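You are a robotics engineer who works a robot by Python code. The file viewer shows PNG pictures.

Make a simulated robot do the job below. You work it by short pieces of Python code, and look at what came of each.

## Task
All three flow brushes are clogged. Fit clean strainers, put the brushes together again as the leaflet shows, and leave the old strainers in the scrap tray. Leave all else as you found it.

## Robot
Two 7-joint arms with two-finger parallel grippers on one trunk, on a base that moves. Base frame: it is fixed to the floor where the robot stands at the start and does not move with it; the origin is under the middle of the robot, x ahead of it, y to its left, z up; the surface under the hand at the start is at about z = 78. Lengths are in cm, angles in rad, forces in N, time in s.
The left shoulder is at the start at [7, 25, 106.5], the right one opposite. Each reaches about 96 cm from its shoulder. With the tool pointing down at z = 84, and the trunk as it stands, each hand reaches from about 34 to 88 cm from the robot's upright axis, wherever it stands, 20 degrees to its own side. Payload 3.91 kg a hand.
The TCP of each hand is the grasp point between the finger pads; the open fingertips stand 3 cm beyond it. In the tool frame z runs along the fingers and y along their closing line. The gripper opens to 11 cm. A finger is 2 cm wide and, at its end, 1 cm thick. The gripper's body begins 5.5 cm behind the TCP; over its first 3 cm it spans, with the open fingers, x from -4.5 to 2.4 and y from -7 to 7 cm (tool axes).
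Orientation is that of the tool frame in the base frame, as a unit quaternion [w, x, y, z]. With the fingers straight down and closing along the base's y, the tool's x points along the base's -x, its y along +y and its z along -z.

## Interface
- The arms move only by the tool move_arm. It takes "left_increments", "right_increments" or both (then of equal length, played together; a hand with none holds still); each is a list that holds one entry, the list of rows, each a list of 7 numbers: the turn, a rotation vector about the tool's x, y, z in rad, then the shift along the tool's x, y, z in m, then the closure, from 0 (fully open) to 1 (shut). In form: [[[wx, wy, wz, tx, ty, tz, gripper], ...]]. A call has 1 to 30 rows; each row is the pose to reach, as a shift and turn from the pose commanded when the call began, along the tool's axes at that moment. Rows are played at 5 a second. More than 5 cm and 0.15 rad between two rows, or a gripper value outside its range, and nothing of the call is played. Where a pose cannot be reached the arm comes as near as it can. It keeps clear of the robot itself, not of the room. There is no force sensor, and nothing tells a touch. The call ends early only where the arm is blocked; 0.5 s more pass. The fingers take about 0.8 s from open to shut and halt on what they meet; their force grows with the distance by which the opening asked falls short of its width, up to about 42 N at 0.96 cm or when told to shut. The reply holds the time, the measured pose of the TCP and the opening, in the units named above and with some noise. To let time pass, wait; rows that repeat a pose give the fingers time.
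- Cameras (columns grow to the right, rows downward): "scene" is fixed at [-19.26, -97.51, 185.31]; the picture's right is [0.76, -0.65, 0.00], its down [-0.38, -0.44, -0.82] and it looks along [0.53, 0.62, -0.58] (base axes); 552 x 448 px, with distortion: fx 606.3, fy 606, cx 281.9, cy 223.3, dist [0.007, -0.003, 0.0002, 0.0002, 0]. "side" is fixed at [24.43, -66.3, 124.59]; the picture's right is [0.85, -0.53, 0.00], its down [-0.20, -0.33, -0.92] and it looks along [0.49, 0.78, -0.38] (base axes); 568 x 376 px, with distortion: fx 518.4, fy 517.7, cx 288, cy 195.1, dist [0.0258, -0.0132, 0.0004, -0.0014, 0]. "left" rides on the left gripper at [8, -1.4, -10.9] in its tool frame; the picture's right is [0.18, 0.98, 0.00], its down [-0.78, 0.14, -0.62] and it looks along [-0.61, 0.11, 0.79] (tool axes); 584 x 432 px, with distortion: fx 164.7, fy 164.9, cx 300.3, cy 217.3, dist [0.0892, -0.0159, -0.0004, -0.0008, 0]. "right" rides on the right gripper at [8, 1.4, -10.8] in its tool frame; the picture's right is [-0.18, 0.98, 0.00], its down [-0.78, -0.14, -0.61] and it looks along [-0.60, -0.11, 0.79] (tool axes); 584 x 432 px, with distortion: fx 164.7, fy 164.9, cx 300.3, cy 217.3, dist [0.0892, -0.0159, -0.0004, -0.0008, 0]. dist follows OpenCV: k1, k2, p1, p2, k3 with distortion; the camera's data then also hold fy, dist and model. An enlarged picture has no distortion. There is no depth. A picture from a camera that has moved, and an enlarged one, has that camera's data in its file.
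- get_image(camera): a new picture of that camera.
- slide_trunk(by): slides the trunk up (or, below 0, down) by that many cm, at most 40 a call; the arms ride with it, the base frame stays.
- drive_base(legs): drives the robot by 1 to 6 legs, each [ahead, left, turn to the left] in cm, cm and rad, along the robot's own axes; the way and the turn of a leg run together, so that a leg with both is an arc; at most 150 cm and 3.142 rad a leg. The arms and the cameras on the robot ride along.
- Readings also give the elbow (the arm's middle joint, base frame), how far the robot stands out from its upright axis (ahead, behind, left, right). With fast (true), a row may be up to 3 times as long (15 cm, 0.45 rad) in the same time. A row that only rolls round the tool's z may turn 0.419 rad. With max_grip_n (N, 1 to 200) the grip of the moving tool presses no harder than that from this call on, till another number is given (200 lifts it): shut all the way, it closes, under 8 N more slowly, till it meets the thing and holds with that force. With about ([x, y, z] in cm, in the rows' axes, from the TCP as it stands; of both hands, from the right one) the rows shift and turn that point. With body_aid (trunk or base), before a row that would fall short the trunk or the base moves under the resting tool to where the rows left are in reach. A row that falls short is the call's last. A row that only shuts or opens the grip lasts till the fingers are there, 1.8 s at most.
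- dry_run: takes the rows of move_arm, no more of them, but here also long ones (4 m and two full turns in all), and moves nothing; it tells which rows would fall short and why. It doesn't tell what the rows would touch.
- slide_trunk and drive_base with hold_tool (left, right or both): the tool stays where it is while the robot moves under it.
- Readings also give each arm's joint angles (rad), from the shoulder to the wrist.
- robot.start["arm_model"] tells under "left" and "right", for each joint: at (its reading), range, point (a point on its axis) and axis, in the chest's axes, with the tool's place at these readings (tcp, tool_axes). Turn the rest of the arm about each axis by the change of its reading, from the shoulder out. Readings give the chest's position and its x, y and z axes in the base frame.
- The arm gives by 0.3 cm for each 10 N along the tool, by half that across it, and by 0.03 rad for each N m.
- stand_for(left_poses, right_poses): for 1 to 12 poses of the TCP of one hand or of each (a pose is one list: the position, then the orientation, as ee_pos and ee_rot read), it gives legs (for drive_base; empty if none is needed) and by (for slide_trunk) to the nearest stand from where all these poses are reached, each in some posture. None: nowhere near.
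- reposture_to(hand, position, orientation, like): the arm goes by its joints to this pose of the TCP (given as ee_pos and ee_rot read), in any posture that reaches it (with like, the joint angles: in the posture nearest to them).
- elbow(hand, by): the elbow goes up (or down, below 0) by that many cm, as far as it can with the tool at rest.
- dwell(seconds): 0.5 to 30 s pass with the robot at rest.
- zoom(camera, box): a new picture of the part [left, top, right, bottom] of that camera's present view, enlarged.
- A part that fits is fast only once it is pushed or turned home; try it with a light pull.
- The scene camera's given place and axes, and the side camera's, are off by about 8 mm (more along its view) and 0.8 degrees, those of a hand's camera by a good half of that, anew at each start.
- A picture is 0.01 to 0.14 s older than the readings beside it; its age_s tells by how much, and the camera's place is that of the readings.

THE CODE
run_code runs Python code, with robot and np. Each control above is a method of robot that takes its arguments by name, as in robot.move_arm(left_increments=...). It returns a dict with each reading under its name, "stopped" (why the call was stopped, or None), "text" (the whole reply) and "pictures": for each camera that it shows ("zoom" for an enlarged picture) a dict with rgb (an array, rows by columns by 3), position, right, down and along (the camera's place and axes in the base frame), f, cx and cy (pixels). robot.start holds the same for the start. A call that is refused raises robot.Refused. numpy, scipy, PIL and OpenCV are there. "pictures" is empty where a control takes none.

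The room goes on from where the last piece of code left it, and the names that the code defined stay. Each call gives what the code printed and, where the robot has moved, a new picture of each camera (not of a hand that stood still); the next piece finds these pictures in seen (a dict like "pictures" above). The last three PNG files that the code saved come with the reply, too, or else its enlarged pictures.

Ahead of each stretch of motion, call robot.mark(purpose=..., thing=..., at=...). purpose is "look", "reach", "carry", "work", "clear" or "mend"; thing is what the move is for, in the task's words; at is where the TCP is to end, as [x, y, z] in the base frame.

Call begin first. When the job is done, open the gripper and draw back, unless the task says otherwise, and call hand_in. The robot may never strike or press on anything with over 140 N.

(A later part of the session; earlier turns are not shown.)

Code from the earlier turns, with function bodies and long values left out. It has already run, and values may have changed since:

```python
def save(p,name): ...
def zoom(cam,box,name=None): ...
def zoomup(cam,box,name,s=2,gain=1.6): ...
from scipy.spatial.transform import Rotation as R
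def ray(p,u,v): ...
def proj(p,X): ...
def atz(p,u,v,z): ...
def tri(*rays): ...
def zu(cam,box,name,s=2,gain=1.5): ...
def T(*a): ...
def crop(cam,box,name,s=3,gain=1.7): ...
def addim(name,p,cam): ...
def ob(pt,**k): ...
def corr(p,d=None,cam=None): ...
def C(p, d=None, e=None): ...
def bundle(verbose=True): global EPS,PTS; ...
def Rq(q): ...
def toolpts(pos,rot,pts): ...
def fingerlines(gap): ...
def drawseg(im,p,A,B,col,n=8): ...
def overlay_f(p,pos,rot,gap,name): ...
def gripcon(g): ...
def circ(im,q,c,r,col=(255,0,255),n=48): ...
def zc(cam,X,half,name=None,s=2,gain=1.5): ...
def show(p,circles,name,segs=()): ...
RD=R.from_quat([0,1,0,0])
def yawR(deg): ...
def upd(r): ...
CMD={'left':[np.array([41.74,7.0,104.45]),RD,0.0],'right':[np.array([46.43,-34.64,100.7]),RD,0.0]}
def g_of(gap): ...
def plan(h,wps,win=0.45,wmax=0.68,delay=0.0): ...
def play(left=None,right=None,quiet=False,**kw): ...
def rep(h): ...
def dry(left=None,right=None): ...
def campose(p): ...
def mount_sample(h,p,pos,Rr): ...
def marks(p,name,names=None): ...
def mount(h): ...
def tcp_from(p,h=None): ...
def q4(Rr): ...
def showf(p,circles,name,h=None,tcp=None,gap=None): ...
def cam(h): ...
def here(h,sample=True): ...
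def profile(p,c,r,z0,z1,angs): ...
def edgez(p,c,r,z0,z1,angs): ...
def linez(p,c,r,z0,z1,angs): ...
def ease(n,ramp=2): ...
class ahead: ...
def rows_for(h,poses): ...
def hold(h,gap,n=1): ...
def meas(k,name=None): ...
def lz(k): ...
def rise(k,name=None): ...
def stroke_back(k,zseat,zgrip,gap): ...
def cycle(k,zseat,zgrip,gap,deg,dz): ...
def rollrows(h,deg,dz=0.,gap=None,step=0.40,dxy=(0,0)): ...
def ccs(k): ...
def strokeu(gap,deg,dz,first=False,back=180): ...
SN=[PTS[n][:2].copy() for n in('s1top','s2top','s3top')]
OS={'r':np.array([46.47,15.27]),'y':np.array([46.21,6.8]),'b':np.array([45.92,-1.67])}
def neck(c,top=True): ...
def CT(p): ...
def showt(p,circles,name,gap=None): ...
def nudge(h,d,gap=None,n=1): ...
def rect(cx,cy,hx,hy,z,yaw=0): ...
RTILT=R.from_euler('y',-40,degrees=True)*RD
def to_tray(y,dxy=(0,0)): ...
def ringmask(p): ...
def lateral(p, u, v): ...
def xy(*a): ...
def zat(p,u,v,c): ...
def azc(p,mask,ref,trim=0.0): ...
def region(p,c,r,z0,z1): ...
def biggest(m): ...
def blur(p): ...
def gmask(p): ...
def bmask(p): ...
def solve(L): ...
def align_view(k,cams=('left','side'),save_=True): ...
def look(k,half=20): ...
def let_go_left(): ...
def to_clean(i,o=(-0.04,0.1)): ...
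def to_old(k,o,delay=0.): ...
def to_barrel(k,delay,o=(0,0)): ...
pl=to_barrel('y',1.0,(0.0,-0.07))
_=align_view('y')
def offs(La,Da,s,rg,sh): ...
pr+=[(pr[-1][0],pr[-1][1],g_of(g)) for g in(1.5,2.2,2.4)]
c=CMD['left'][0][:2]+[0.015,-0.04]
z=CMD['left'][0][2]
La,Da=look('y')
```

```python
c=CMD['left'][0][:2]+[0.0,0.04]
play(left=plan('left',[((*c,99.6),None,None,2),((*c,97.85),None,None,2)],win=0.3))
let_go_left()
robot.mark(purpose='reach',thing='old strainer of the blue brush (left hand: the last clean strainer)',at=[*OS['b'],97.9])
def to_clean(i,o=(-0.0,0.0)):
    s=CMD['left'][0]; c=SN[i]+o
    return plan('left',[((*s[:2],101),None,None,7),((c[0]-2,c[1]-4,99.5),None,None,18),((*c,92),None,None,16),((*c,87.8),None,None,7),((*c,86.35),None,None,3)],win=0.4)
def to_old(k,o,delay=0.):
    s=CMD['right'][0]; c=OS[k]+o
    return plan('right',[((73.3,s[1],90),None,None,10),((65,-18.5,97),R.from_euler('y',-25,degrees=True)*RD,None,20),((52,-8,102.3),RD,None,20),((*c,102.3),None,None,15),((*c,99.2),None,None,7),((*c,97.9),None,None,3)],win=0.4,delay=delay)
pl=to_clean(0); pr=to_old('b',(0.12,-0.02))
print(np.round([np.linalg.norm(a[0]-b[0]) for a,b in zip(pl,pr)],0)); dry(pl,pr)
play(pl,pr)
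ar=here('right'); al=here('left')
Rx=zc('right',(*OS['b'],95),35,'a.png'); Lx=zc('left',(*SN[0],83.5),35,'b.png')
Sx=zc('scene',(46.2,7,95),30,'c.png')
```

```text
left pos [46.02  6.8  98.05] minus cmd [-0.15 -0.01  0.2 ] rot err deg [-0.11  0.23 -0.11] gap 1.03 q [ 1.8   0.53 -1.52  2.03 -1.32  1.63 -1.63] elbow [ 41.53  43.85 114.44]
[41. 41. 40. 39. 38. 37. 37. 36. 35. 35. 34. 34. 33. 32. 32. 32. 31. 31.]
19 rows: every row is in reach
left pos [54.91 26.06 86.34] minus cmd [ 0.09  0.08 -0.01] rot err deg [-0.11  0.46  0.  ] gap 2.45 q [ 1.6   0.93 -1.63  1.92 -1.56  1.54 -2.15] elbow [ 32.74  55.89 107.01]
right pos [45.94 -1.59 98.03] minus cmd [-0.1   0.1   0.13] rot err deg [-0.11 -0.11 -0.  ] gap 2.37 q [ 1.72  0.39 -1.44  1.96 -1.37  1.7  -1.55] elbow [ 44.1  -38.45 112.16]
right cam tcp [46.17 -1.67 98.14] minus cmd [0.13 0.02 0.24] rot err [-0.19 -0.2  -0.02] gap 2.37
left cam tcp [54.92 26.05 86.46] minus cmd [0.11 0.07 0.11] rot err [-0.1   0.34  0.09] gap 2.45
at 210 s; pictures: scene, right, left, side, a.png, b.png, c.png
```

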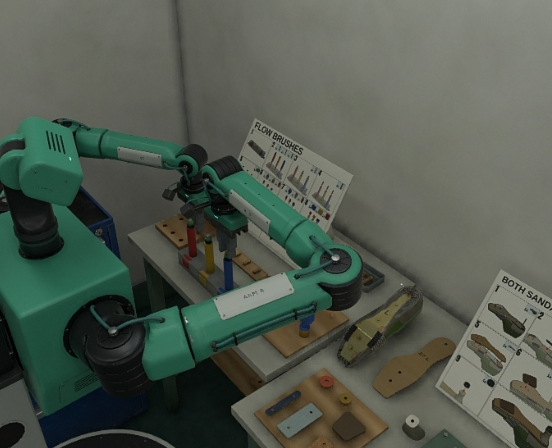

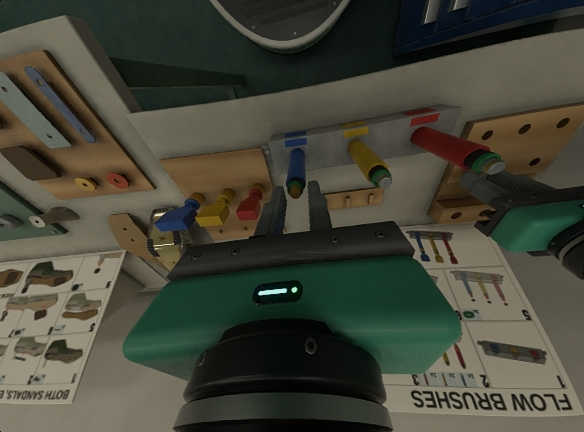

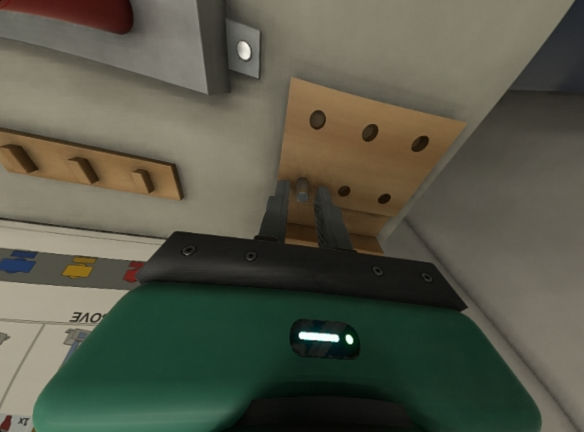

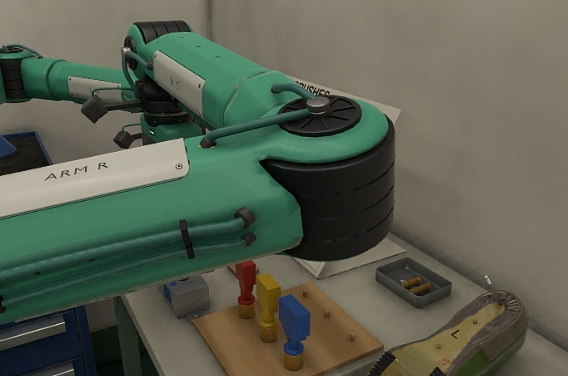

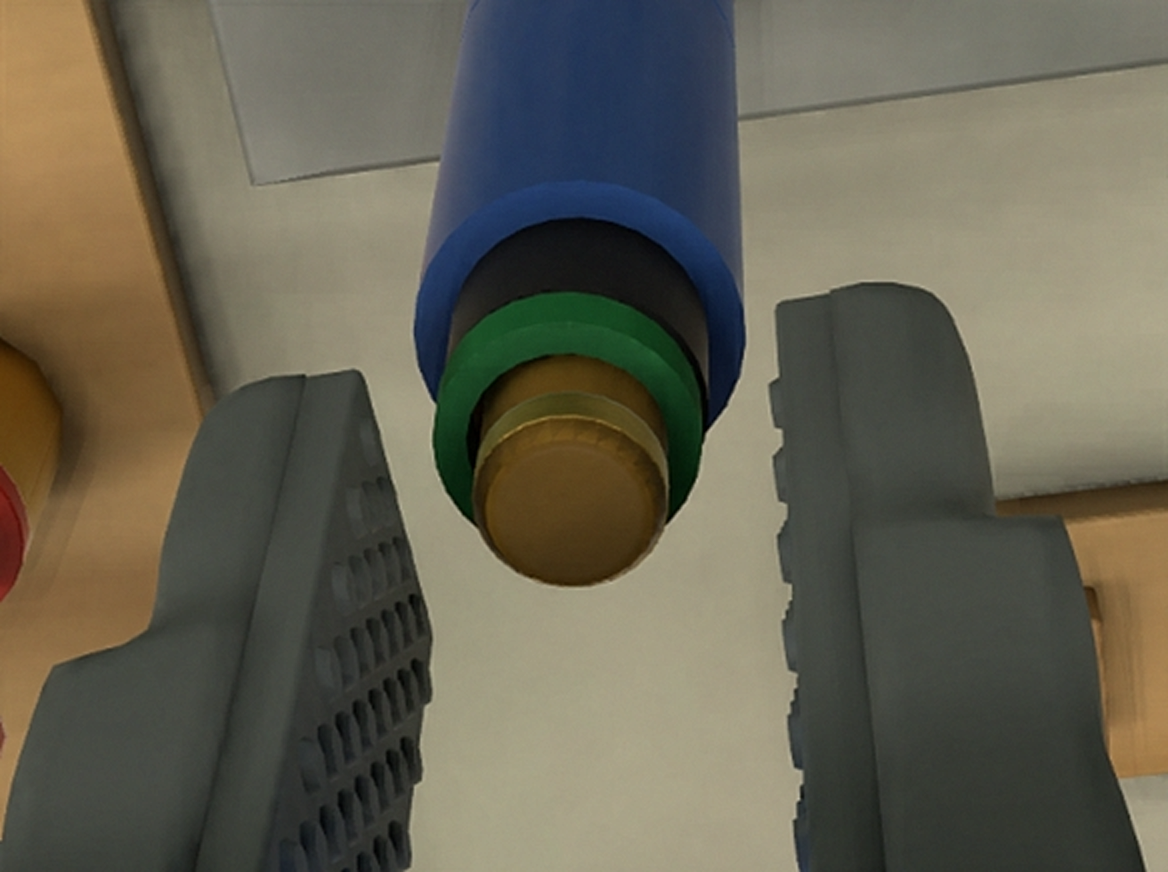

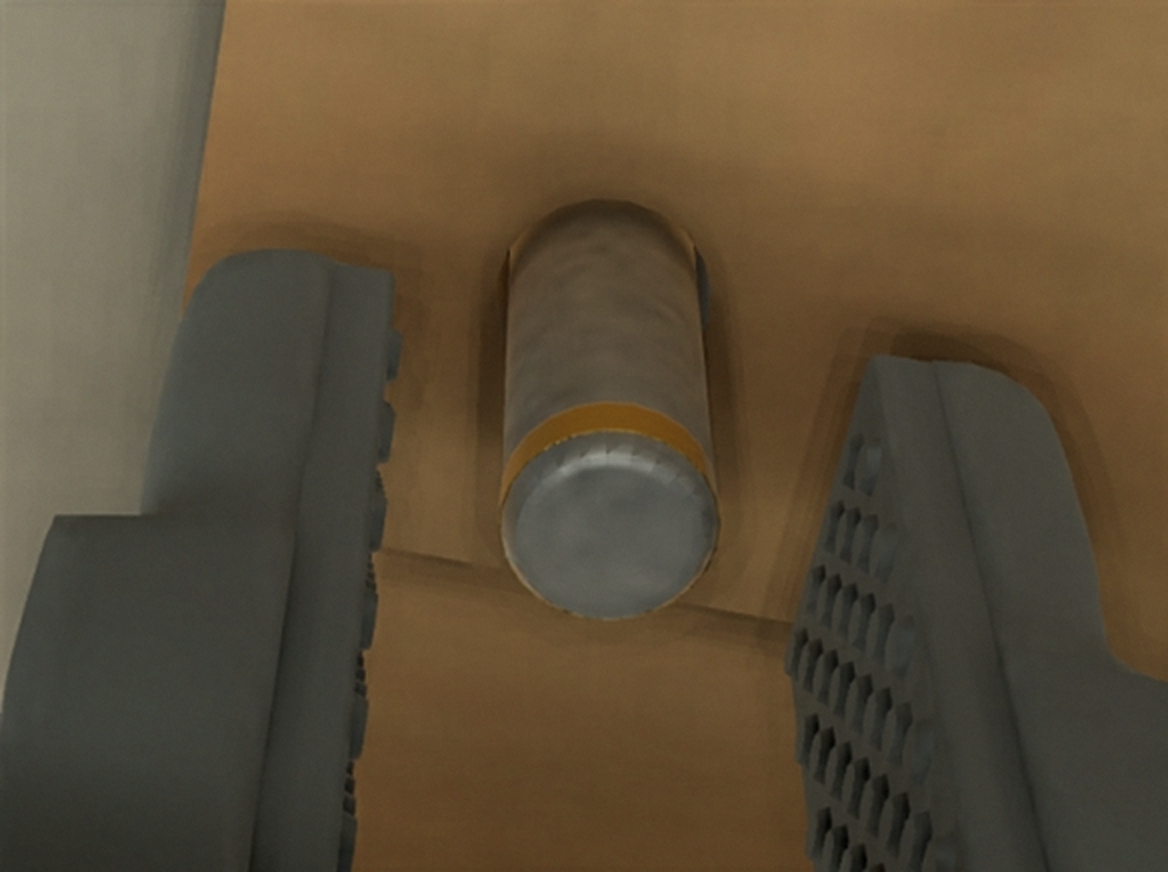

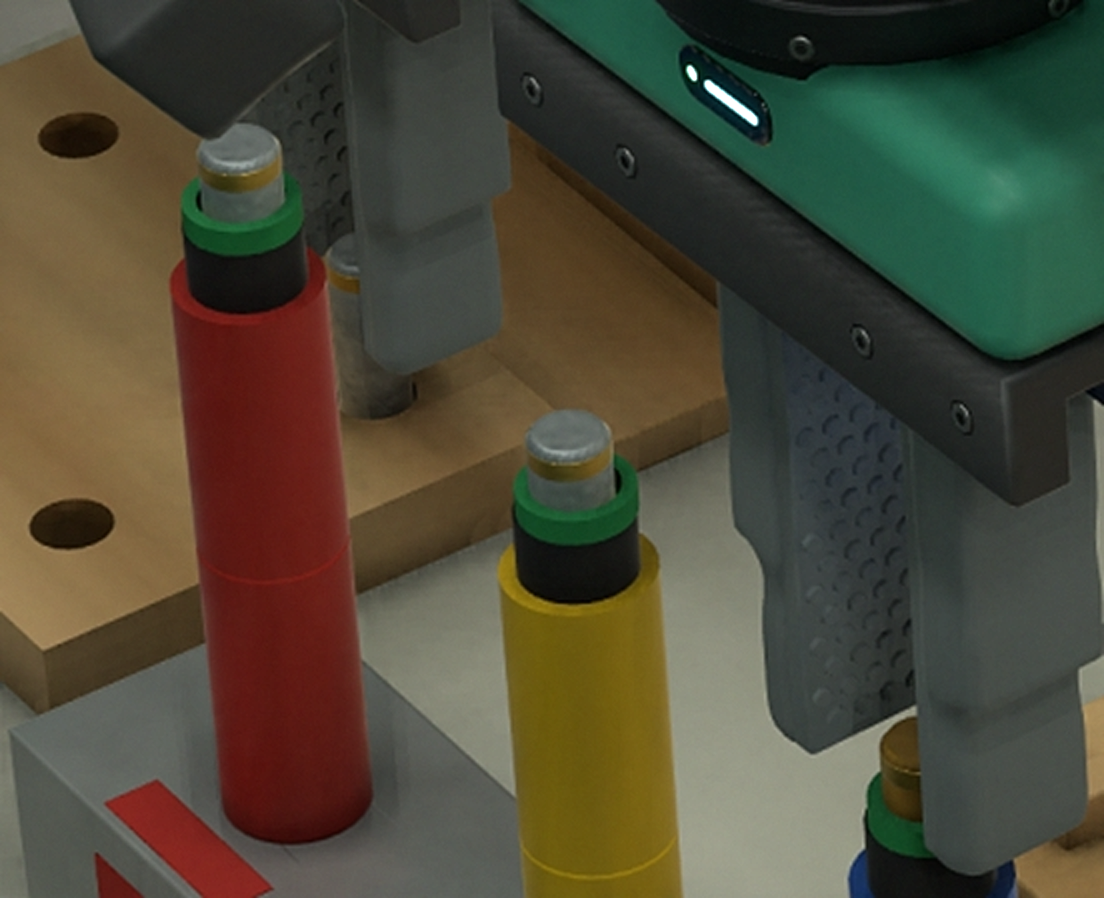

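```python
print('yellow new top z',zat(Sx,569,432,OS['y']))
tr=atz(CT(Rx),571,507,2.55); tl=atz(CT(Lx),610,526,2.32); print(tr,tl)
play(left=nudge('left',[0,tl[1]*0.8,0],1.9),right=nudge('right',[-tr[0]*0.5,(tr[1]-0.015)*0.7,-0.1],1.9),quiet=True)
play(left=hold('left',0),right=hold('right',0),max_grip_n=15)
robot.mark(purpose='work',thing='draw the old strainer out of the blue barrel, and the last clean one out of the holder',at=[*OS['b'],102.5])
play(left=plan('left',[(CMD['left'][0]+[0,0,2.4],None,None,3)],win=0.3),right=plan('right',[(CMD['right'][0]+[0,0,2.2],None,None,2.5)],win=0.3))
Rx=zc('right',(*OS['b'],95),35,'a.png')
Lx=zc('left',(*SN[0],83.5),35,'b.png')
Sx=zc('scene',(*OS['b'],95),20,'c.png')
```

```text
yellow new top z 95.54958597398729
[ 0.06 -0.12  2.55] [0.06 0.04 2.32]
left pos [54.81 26.11 86.37] minus cmd [-0.01  0.09  0.02] rot err deg [-0.11  0.46 -0.11] gap 1.02 q [ 1.6   0.93 -1.62  1.92 -1.56  1.54 -2.15] elbow [ 32.74  55.89 107.01]
right pos [45.92 -1.7  97.87] minus cmd [-0.09  0.09  0.07] rot err deg [-0.11  0.11 -0.  ] gap 1.04 q [ 1.72  0.39 -1.44  1.96 -1.37  1.69 -1.55] elbow [ 44.56 -38.32 112.21]
left pos [54.83 26.13 88.94] minus cmd [0.01 0.11 0.19] rot err deg [-0.11  0.46 -0.11] gap 1.02 q [ 1.63  0.93 -1.6   1.92 -1.53  1.57 -2.15] elbow [ 32.5   56.1  108.12]
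right pos [ 46.05  -1.7  100.07] minus cmd [0.04 0.09 0.07] rot err deg [-0.23  0.11 -0.  ] gap 1.04 q [ 1.75  0.39 -1.42  1.94 -1.33  1.71 -1.56] elbow [ 43.76 -38.33 113.52]
at 214 s; pictures: scene, right, left, side, a.png, b.png, c.png
```

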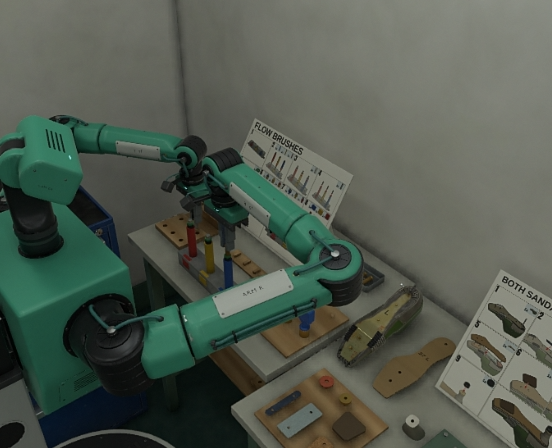

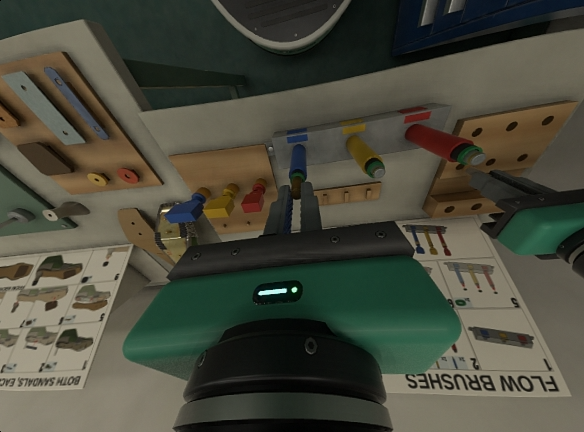

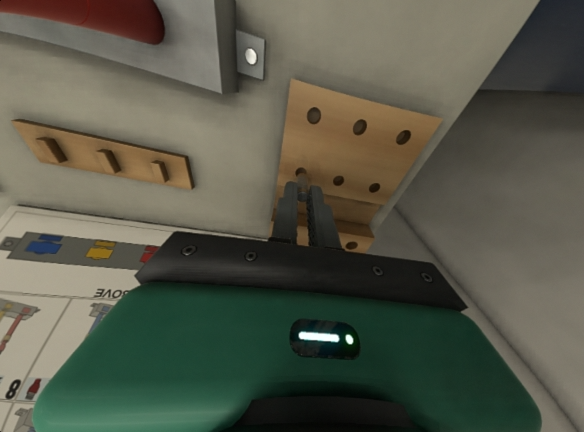

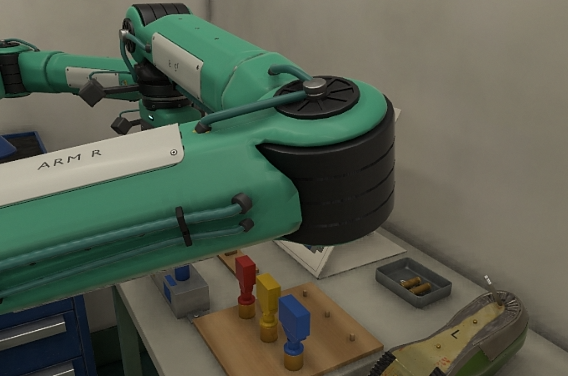

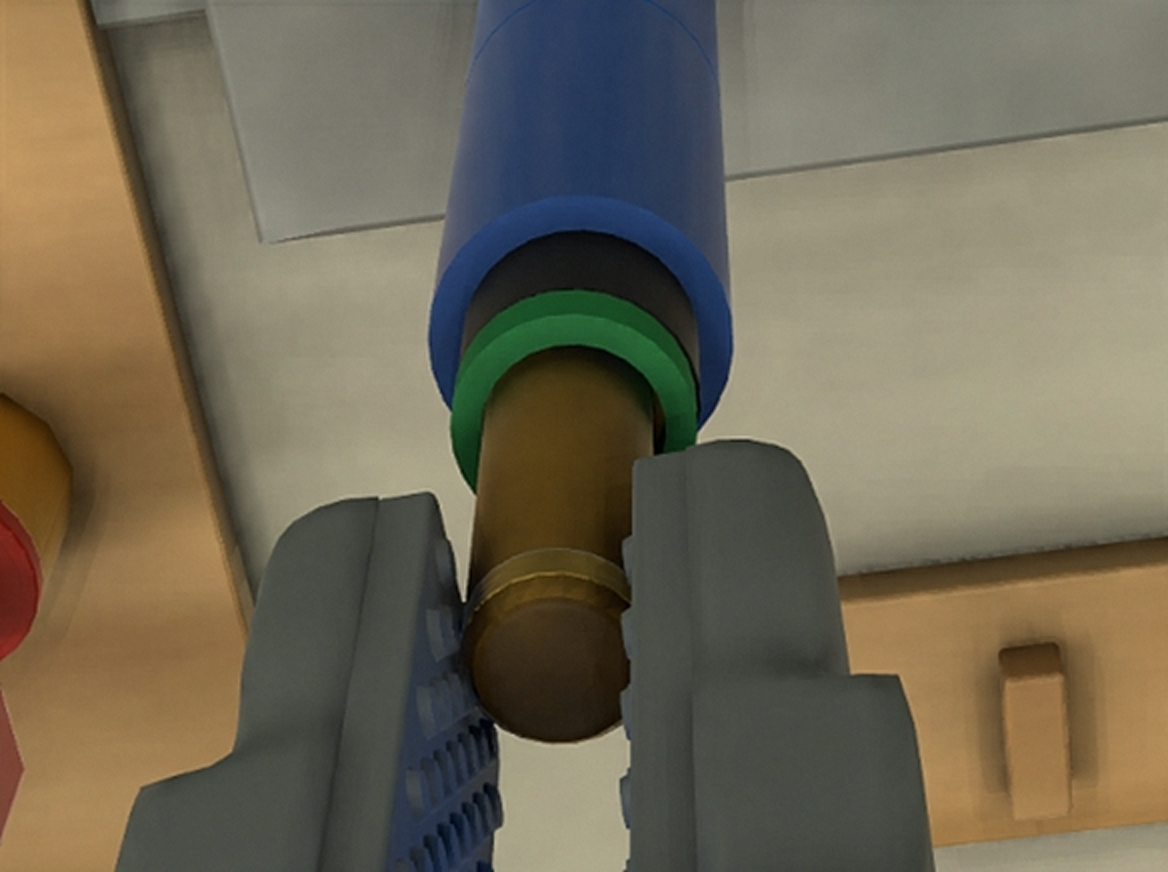

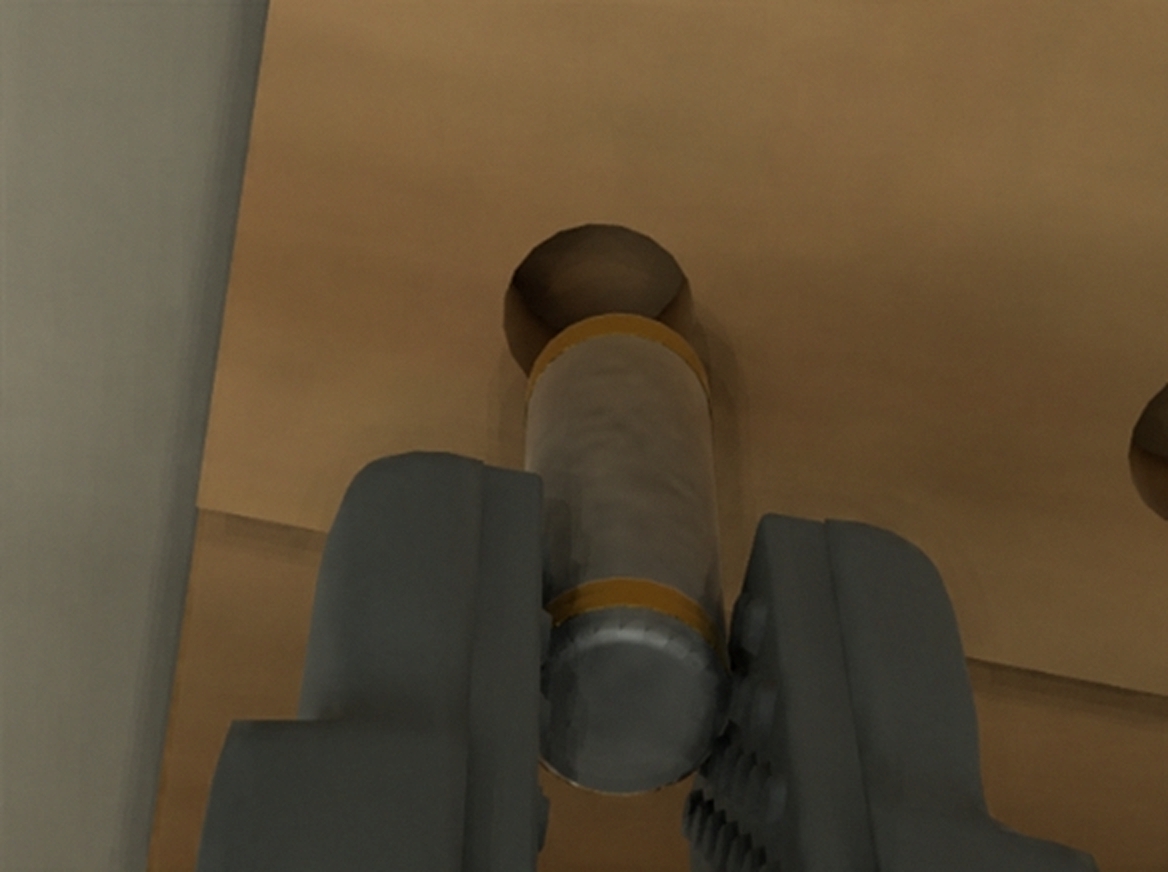

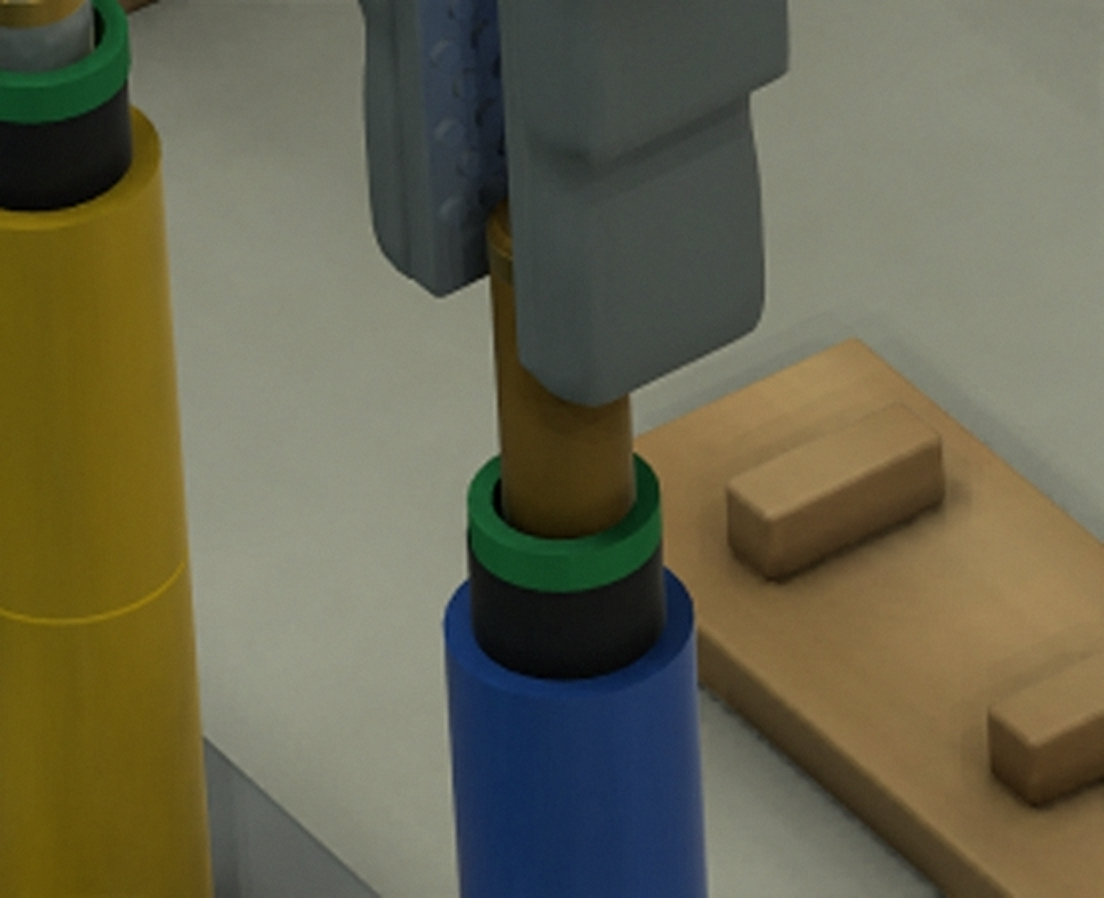

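```python
RT3=R.from_euler('z',15,degrees=True)*RTILT
c=CMD['right'][0][:2]+[-0.02,0.06]
pr=plan('right',[((*c,102.2),None,None,3),((*c,103.6),None,None,8),((55,-12,102.5),None,None,20),((66,-19,97),R.from_euler('z',10,degrees=True)*R.from_euler('y',-25,degrees=True)*RD,None,20),((74.6,-16.4,89),RT3,None,16),((75.9,-16.0,85.5),None,None,6)],win=0.4)
pl=to_barrel('b',0.8,(0.04,-0.03))
robot.mark(purpose='carry',thing='old strainer to the scrap tray; clean strainer to the blue barrel',at=[75.9,-16.0,85.5])
print(np.round([np.linalg.norm(a[0]-b[0]) for a,b in zip(pl,pr)],0)); dry(pl,pr)
play(pl,pr)
Rx=zc('right',(78,-17.5,81),70,'c.png')
La,Da=look('b')
```

```text
[31. 31. 32. 32. 32. 33. 33. 34. 34. 35. 35. 35. 35. 34. 34. 34. 35. 36. 37. 37. 37.]
22 rows: every row is in reach
left pos [ 45.9   -1.77 101.65] minus cmd [-0.06 -0.07  0.3 ] rot err deg [-0.11  0.11 -0.11] gap 1.02 q [ 1.85  0.31 -1.5   1.87 -1.26  1.64 -1.56] elbow [ 43.95  35.37 117.62]
right pos [ 75.76 -15.88  85.64] minus cmd [-0.14  0.12  0.14] rot err deg [-0.24  0.1   0.08] gap 1.04 q [ 1.45  0.65 -1.56  1.57 -2.17  0.99 -2.31] elbow [ 40.   -47.52 103.01]
at 220 s; pictures: scene, right, left, side, c.png, a.png, b.png
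```

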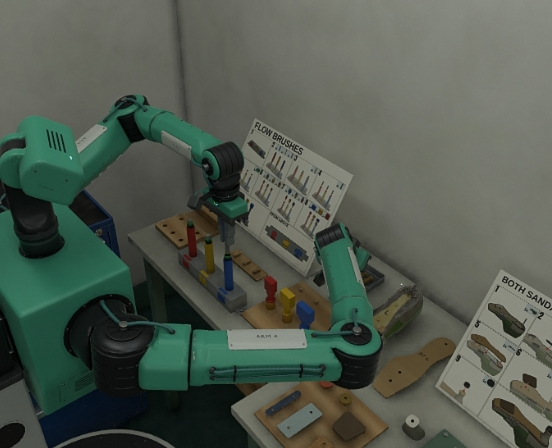

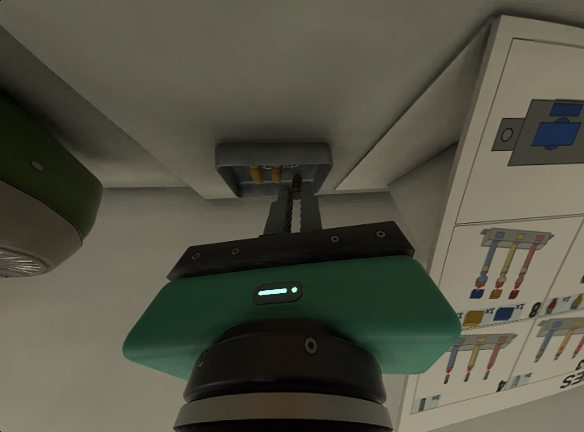

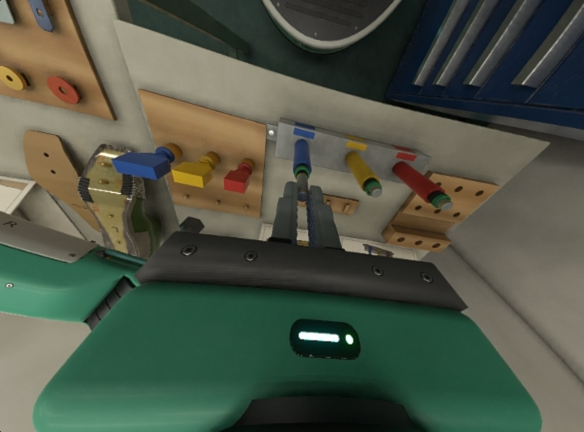

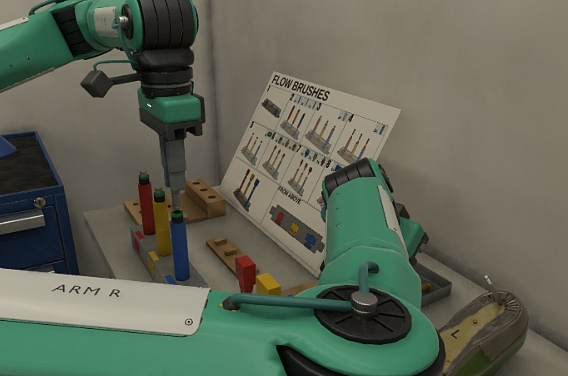

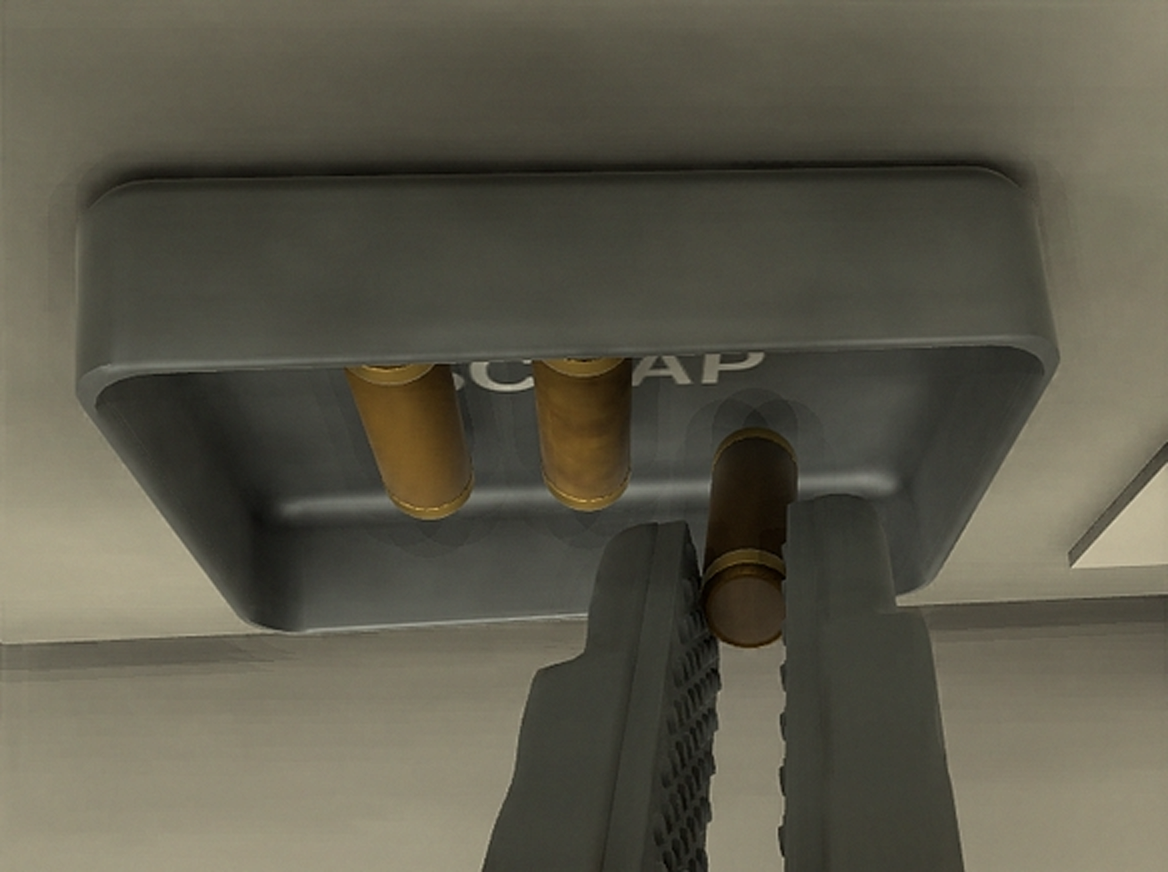

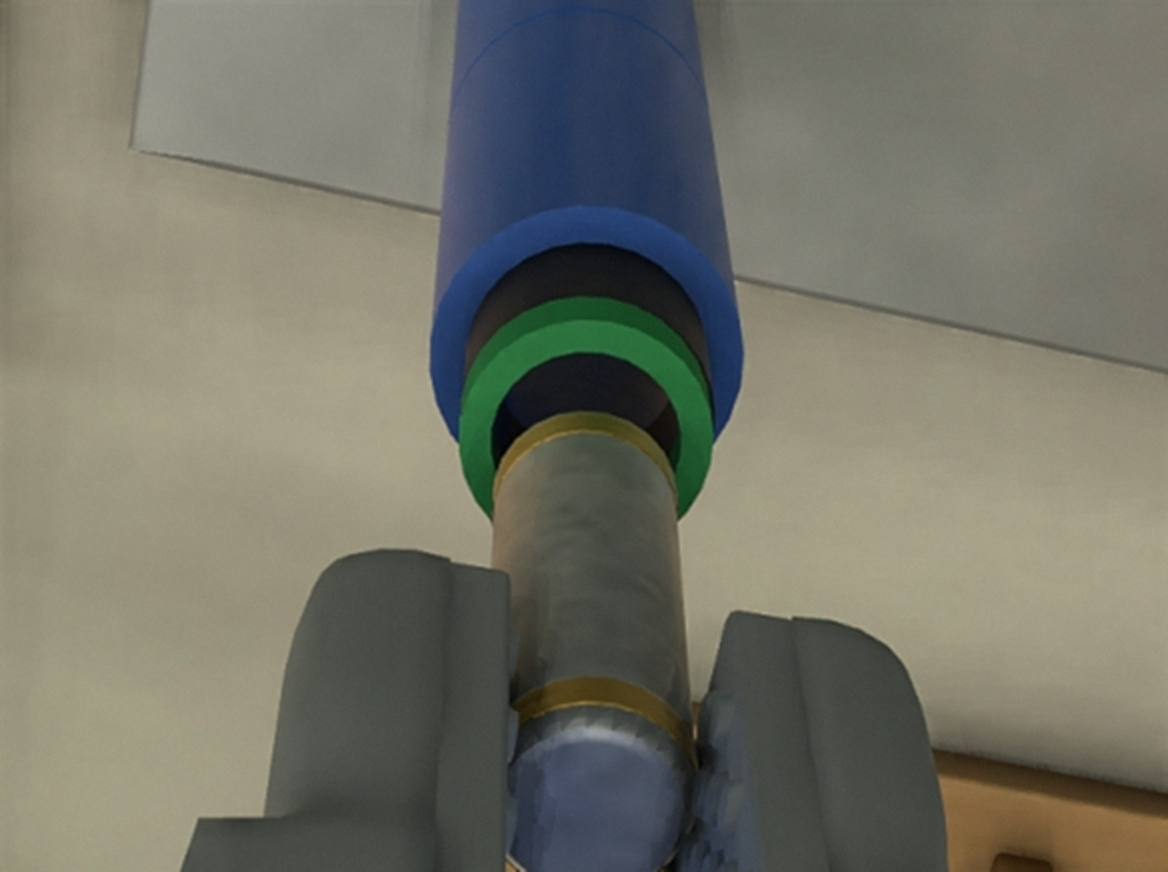

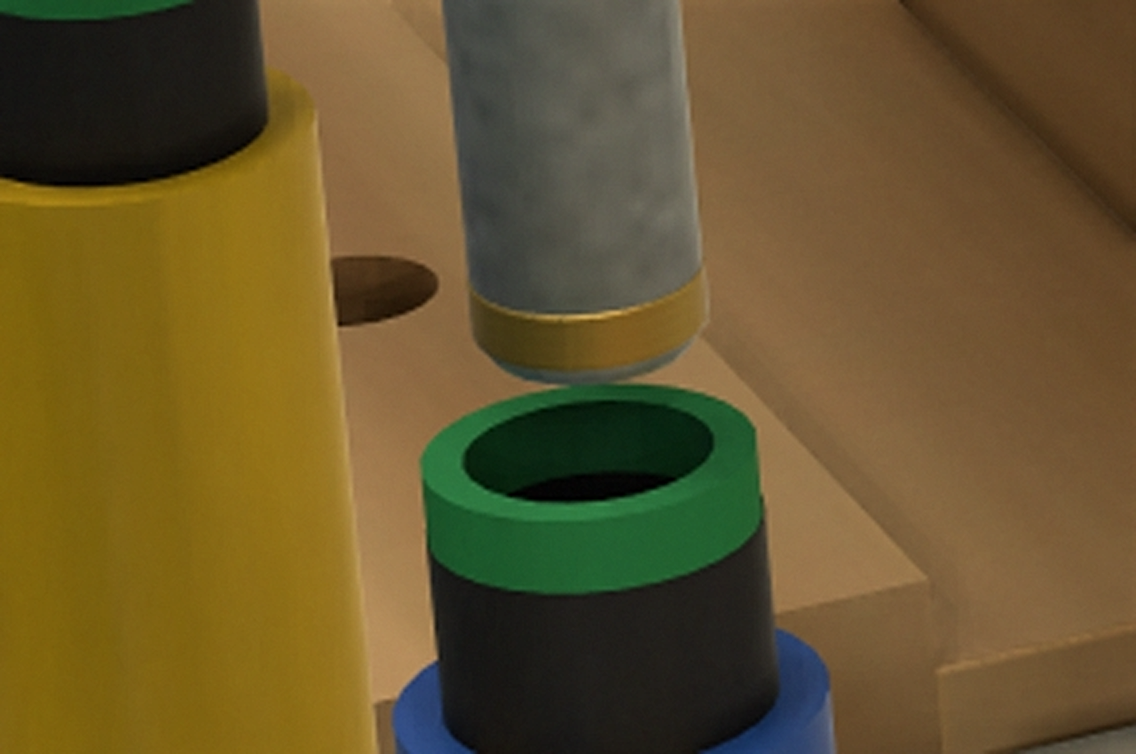

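```python
dr,db=offs(La,Da,((585.5,500),(589,300)),((586.5,438),(589,452)),((587.5,358),(613,715)))
print('end z',zat(Da,591,345,OS['b']))
pr=nudge('right',[0,0,-0.1],n=1); pr+=[(pr[-1][0],pr[-1][1],g_of(g)) for g in(1.5,2.2,2.4)]
play(left=nudge('left',[-0.02,0.01,-0.38],n=3),right=pr)
La,Da=look('b'); Rx=zc('right',(78,-17.5,81),70,'c.png')
```

```text
to ring [-0.07   0.001] to bore [-0.059  0.025]
end z 95.27121399098526
left pos [ 45.97  -1.67 101.07] minus cmd [0.03 0.02 0.1 ] rot err deg [-0.11  0.11 -0.11] gap 1.02 q [ 1.85  0.31 -1.5   1.88 -1.27  1.63 -1.56] elbow [ 44.36  35.31 117.57]
right pos [ 75.75 -15.96  85.46] minus cmd [-0.15  0.04  0.06] rot err deg [-0.12  0.26  0.  ] gap 2.38 q [ 1.45  0.65 -1.55  1.57 -2.16  0.99 -2.31] elbow [ 40.   -47.52 103.01]
at 221 s; pictures: scene, right, left, side, a.png, b.png, c.png
```

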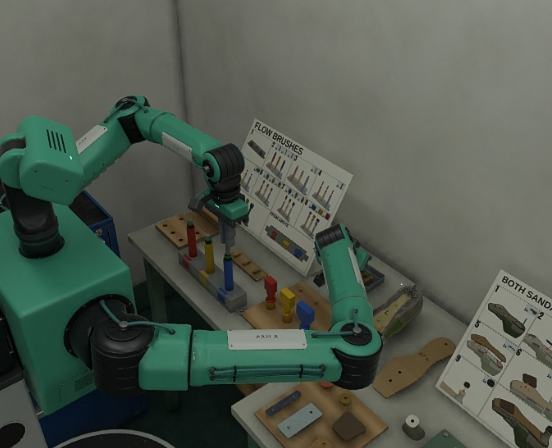

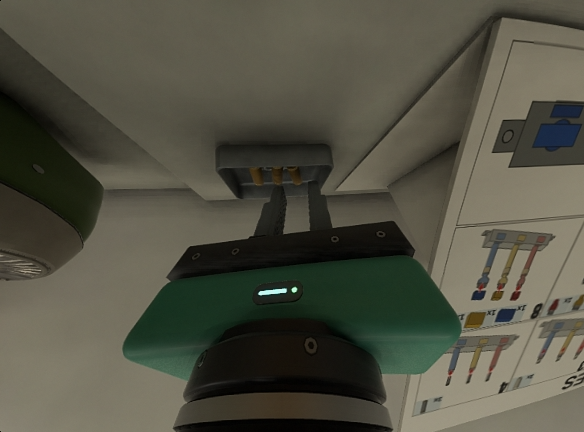

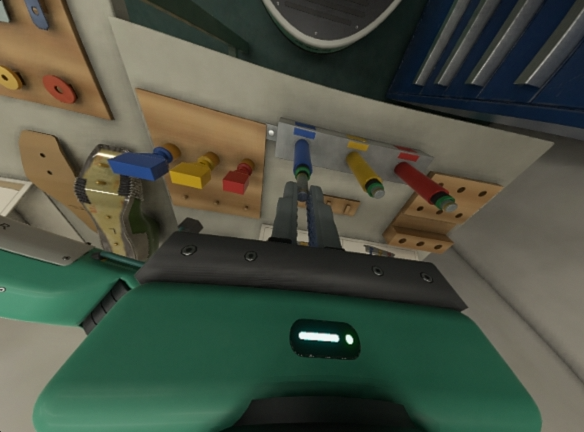

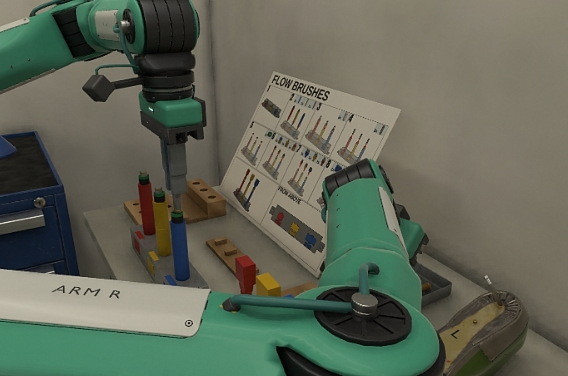

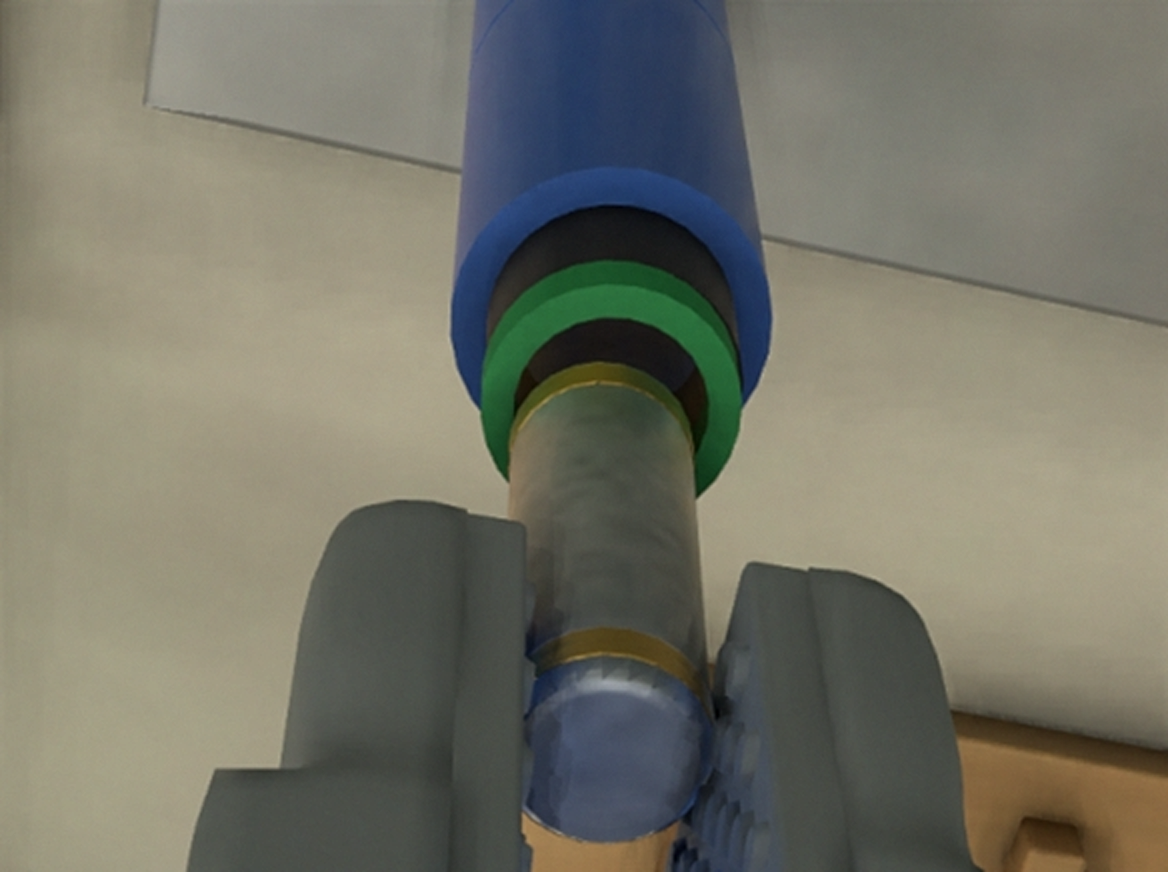

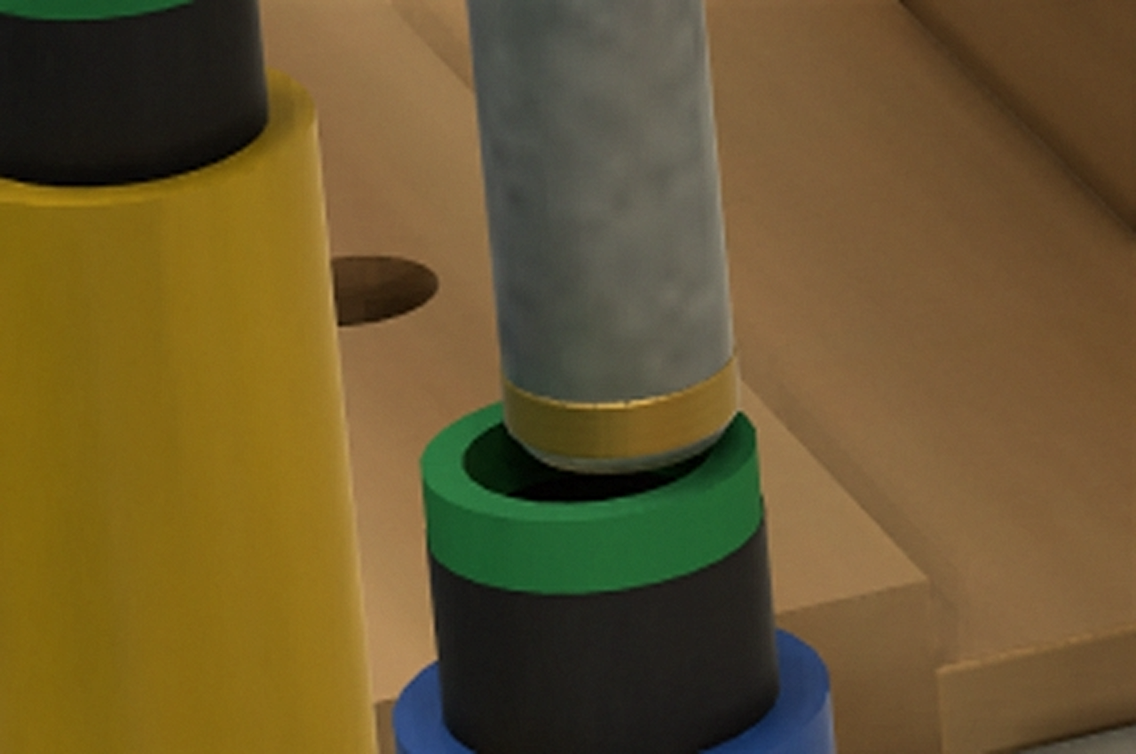

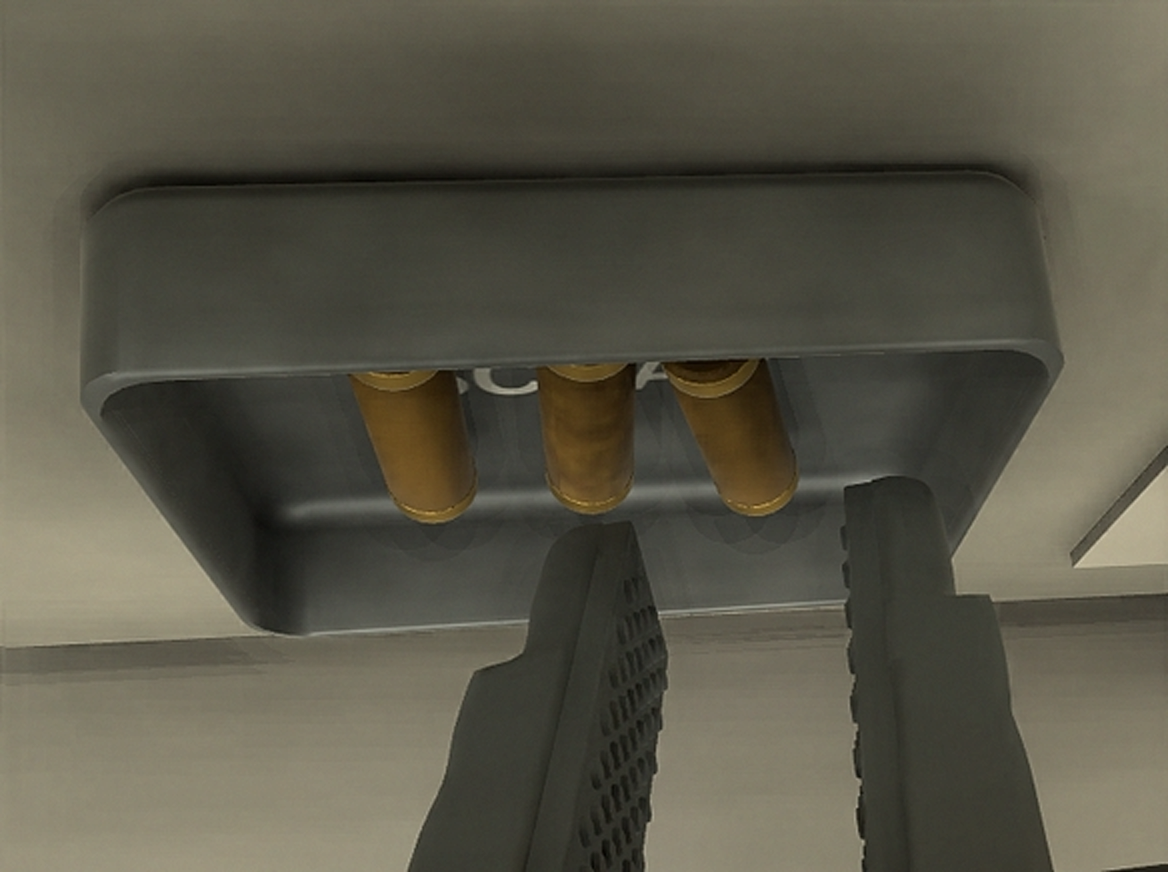

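```python
dr,db=offs(La,Da,((602.5,452),(621,390)),((611.5,402),(589,452)),((611.5,320),(613,715)))
print('end z',zat(Da,623,435,OS['b']))
robot.mark(purpose='carry',thing='clean strainer into the blue barrel',at=[*OS['b'],97.8])
play(left=nudge('left',[dr[0]*0.7,db[1]*0.7,0],n=2))
La,Da=look('b')
```

```text
to ring [-0.186  0.028] to bore [-0.176  0.052]
end z 94.75935177546022
left pos [ 45.88  -1.7  101.13] minus cmd [ 0.07 -0.05  0.16] rot err deg [-0.11  0.11 -0.11] gap 1.02 q [ 1.85  0.31 -1.5   1.88 -1.27  1.63 -1.55] elbow [ 44.11  35.1  117.41]
at 222 s; pictures: scene, side, a.png, b.png
```

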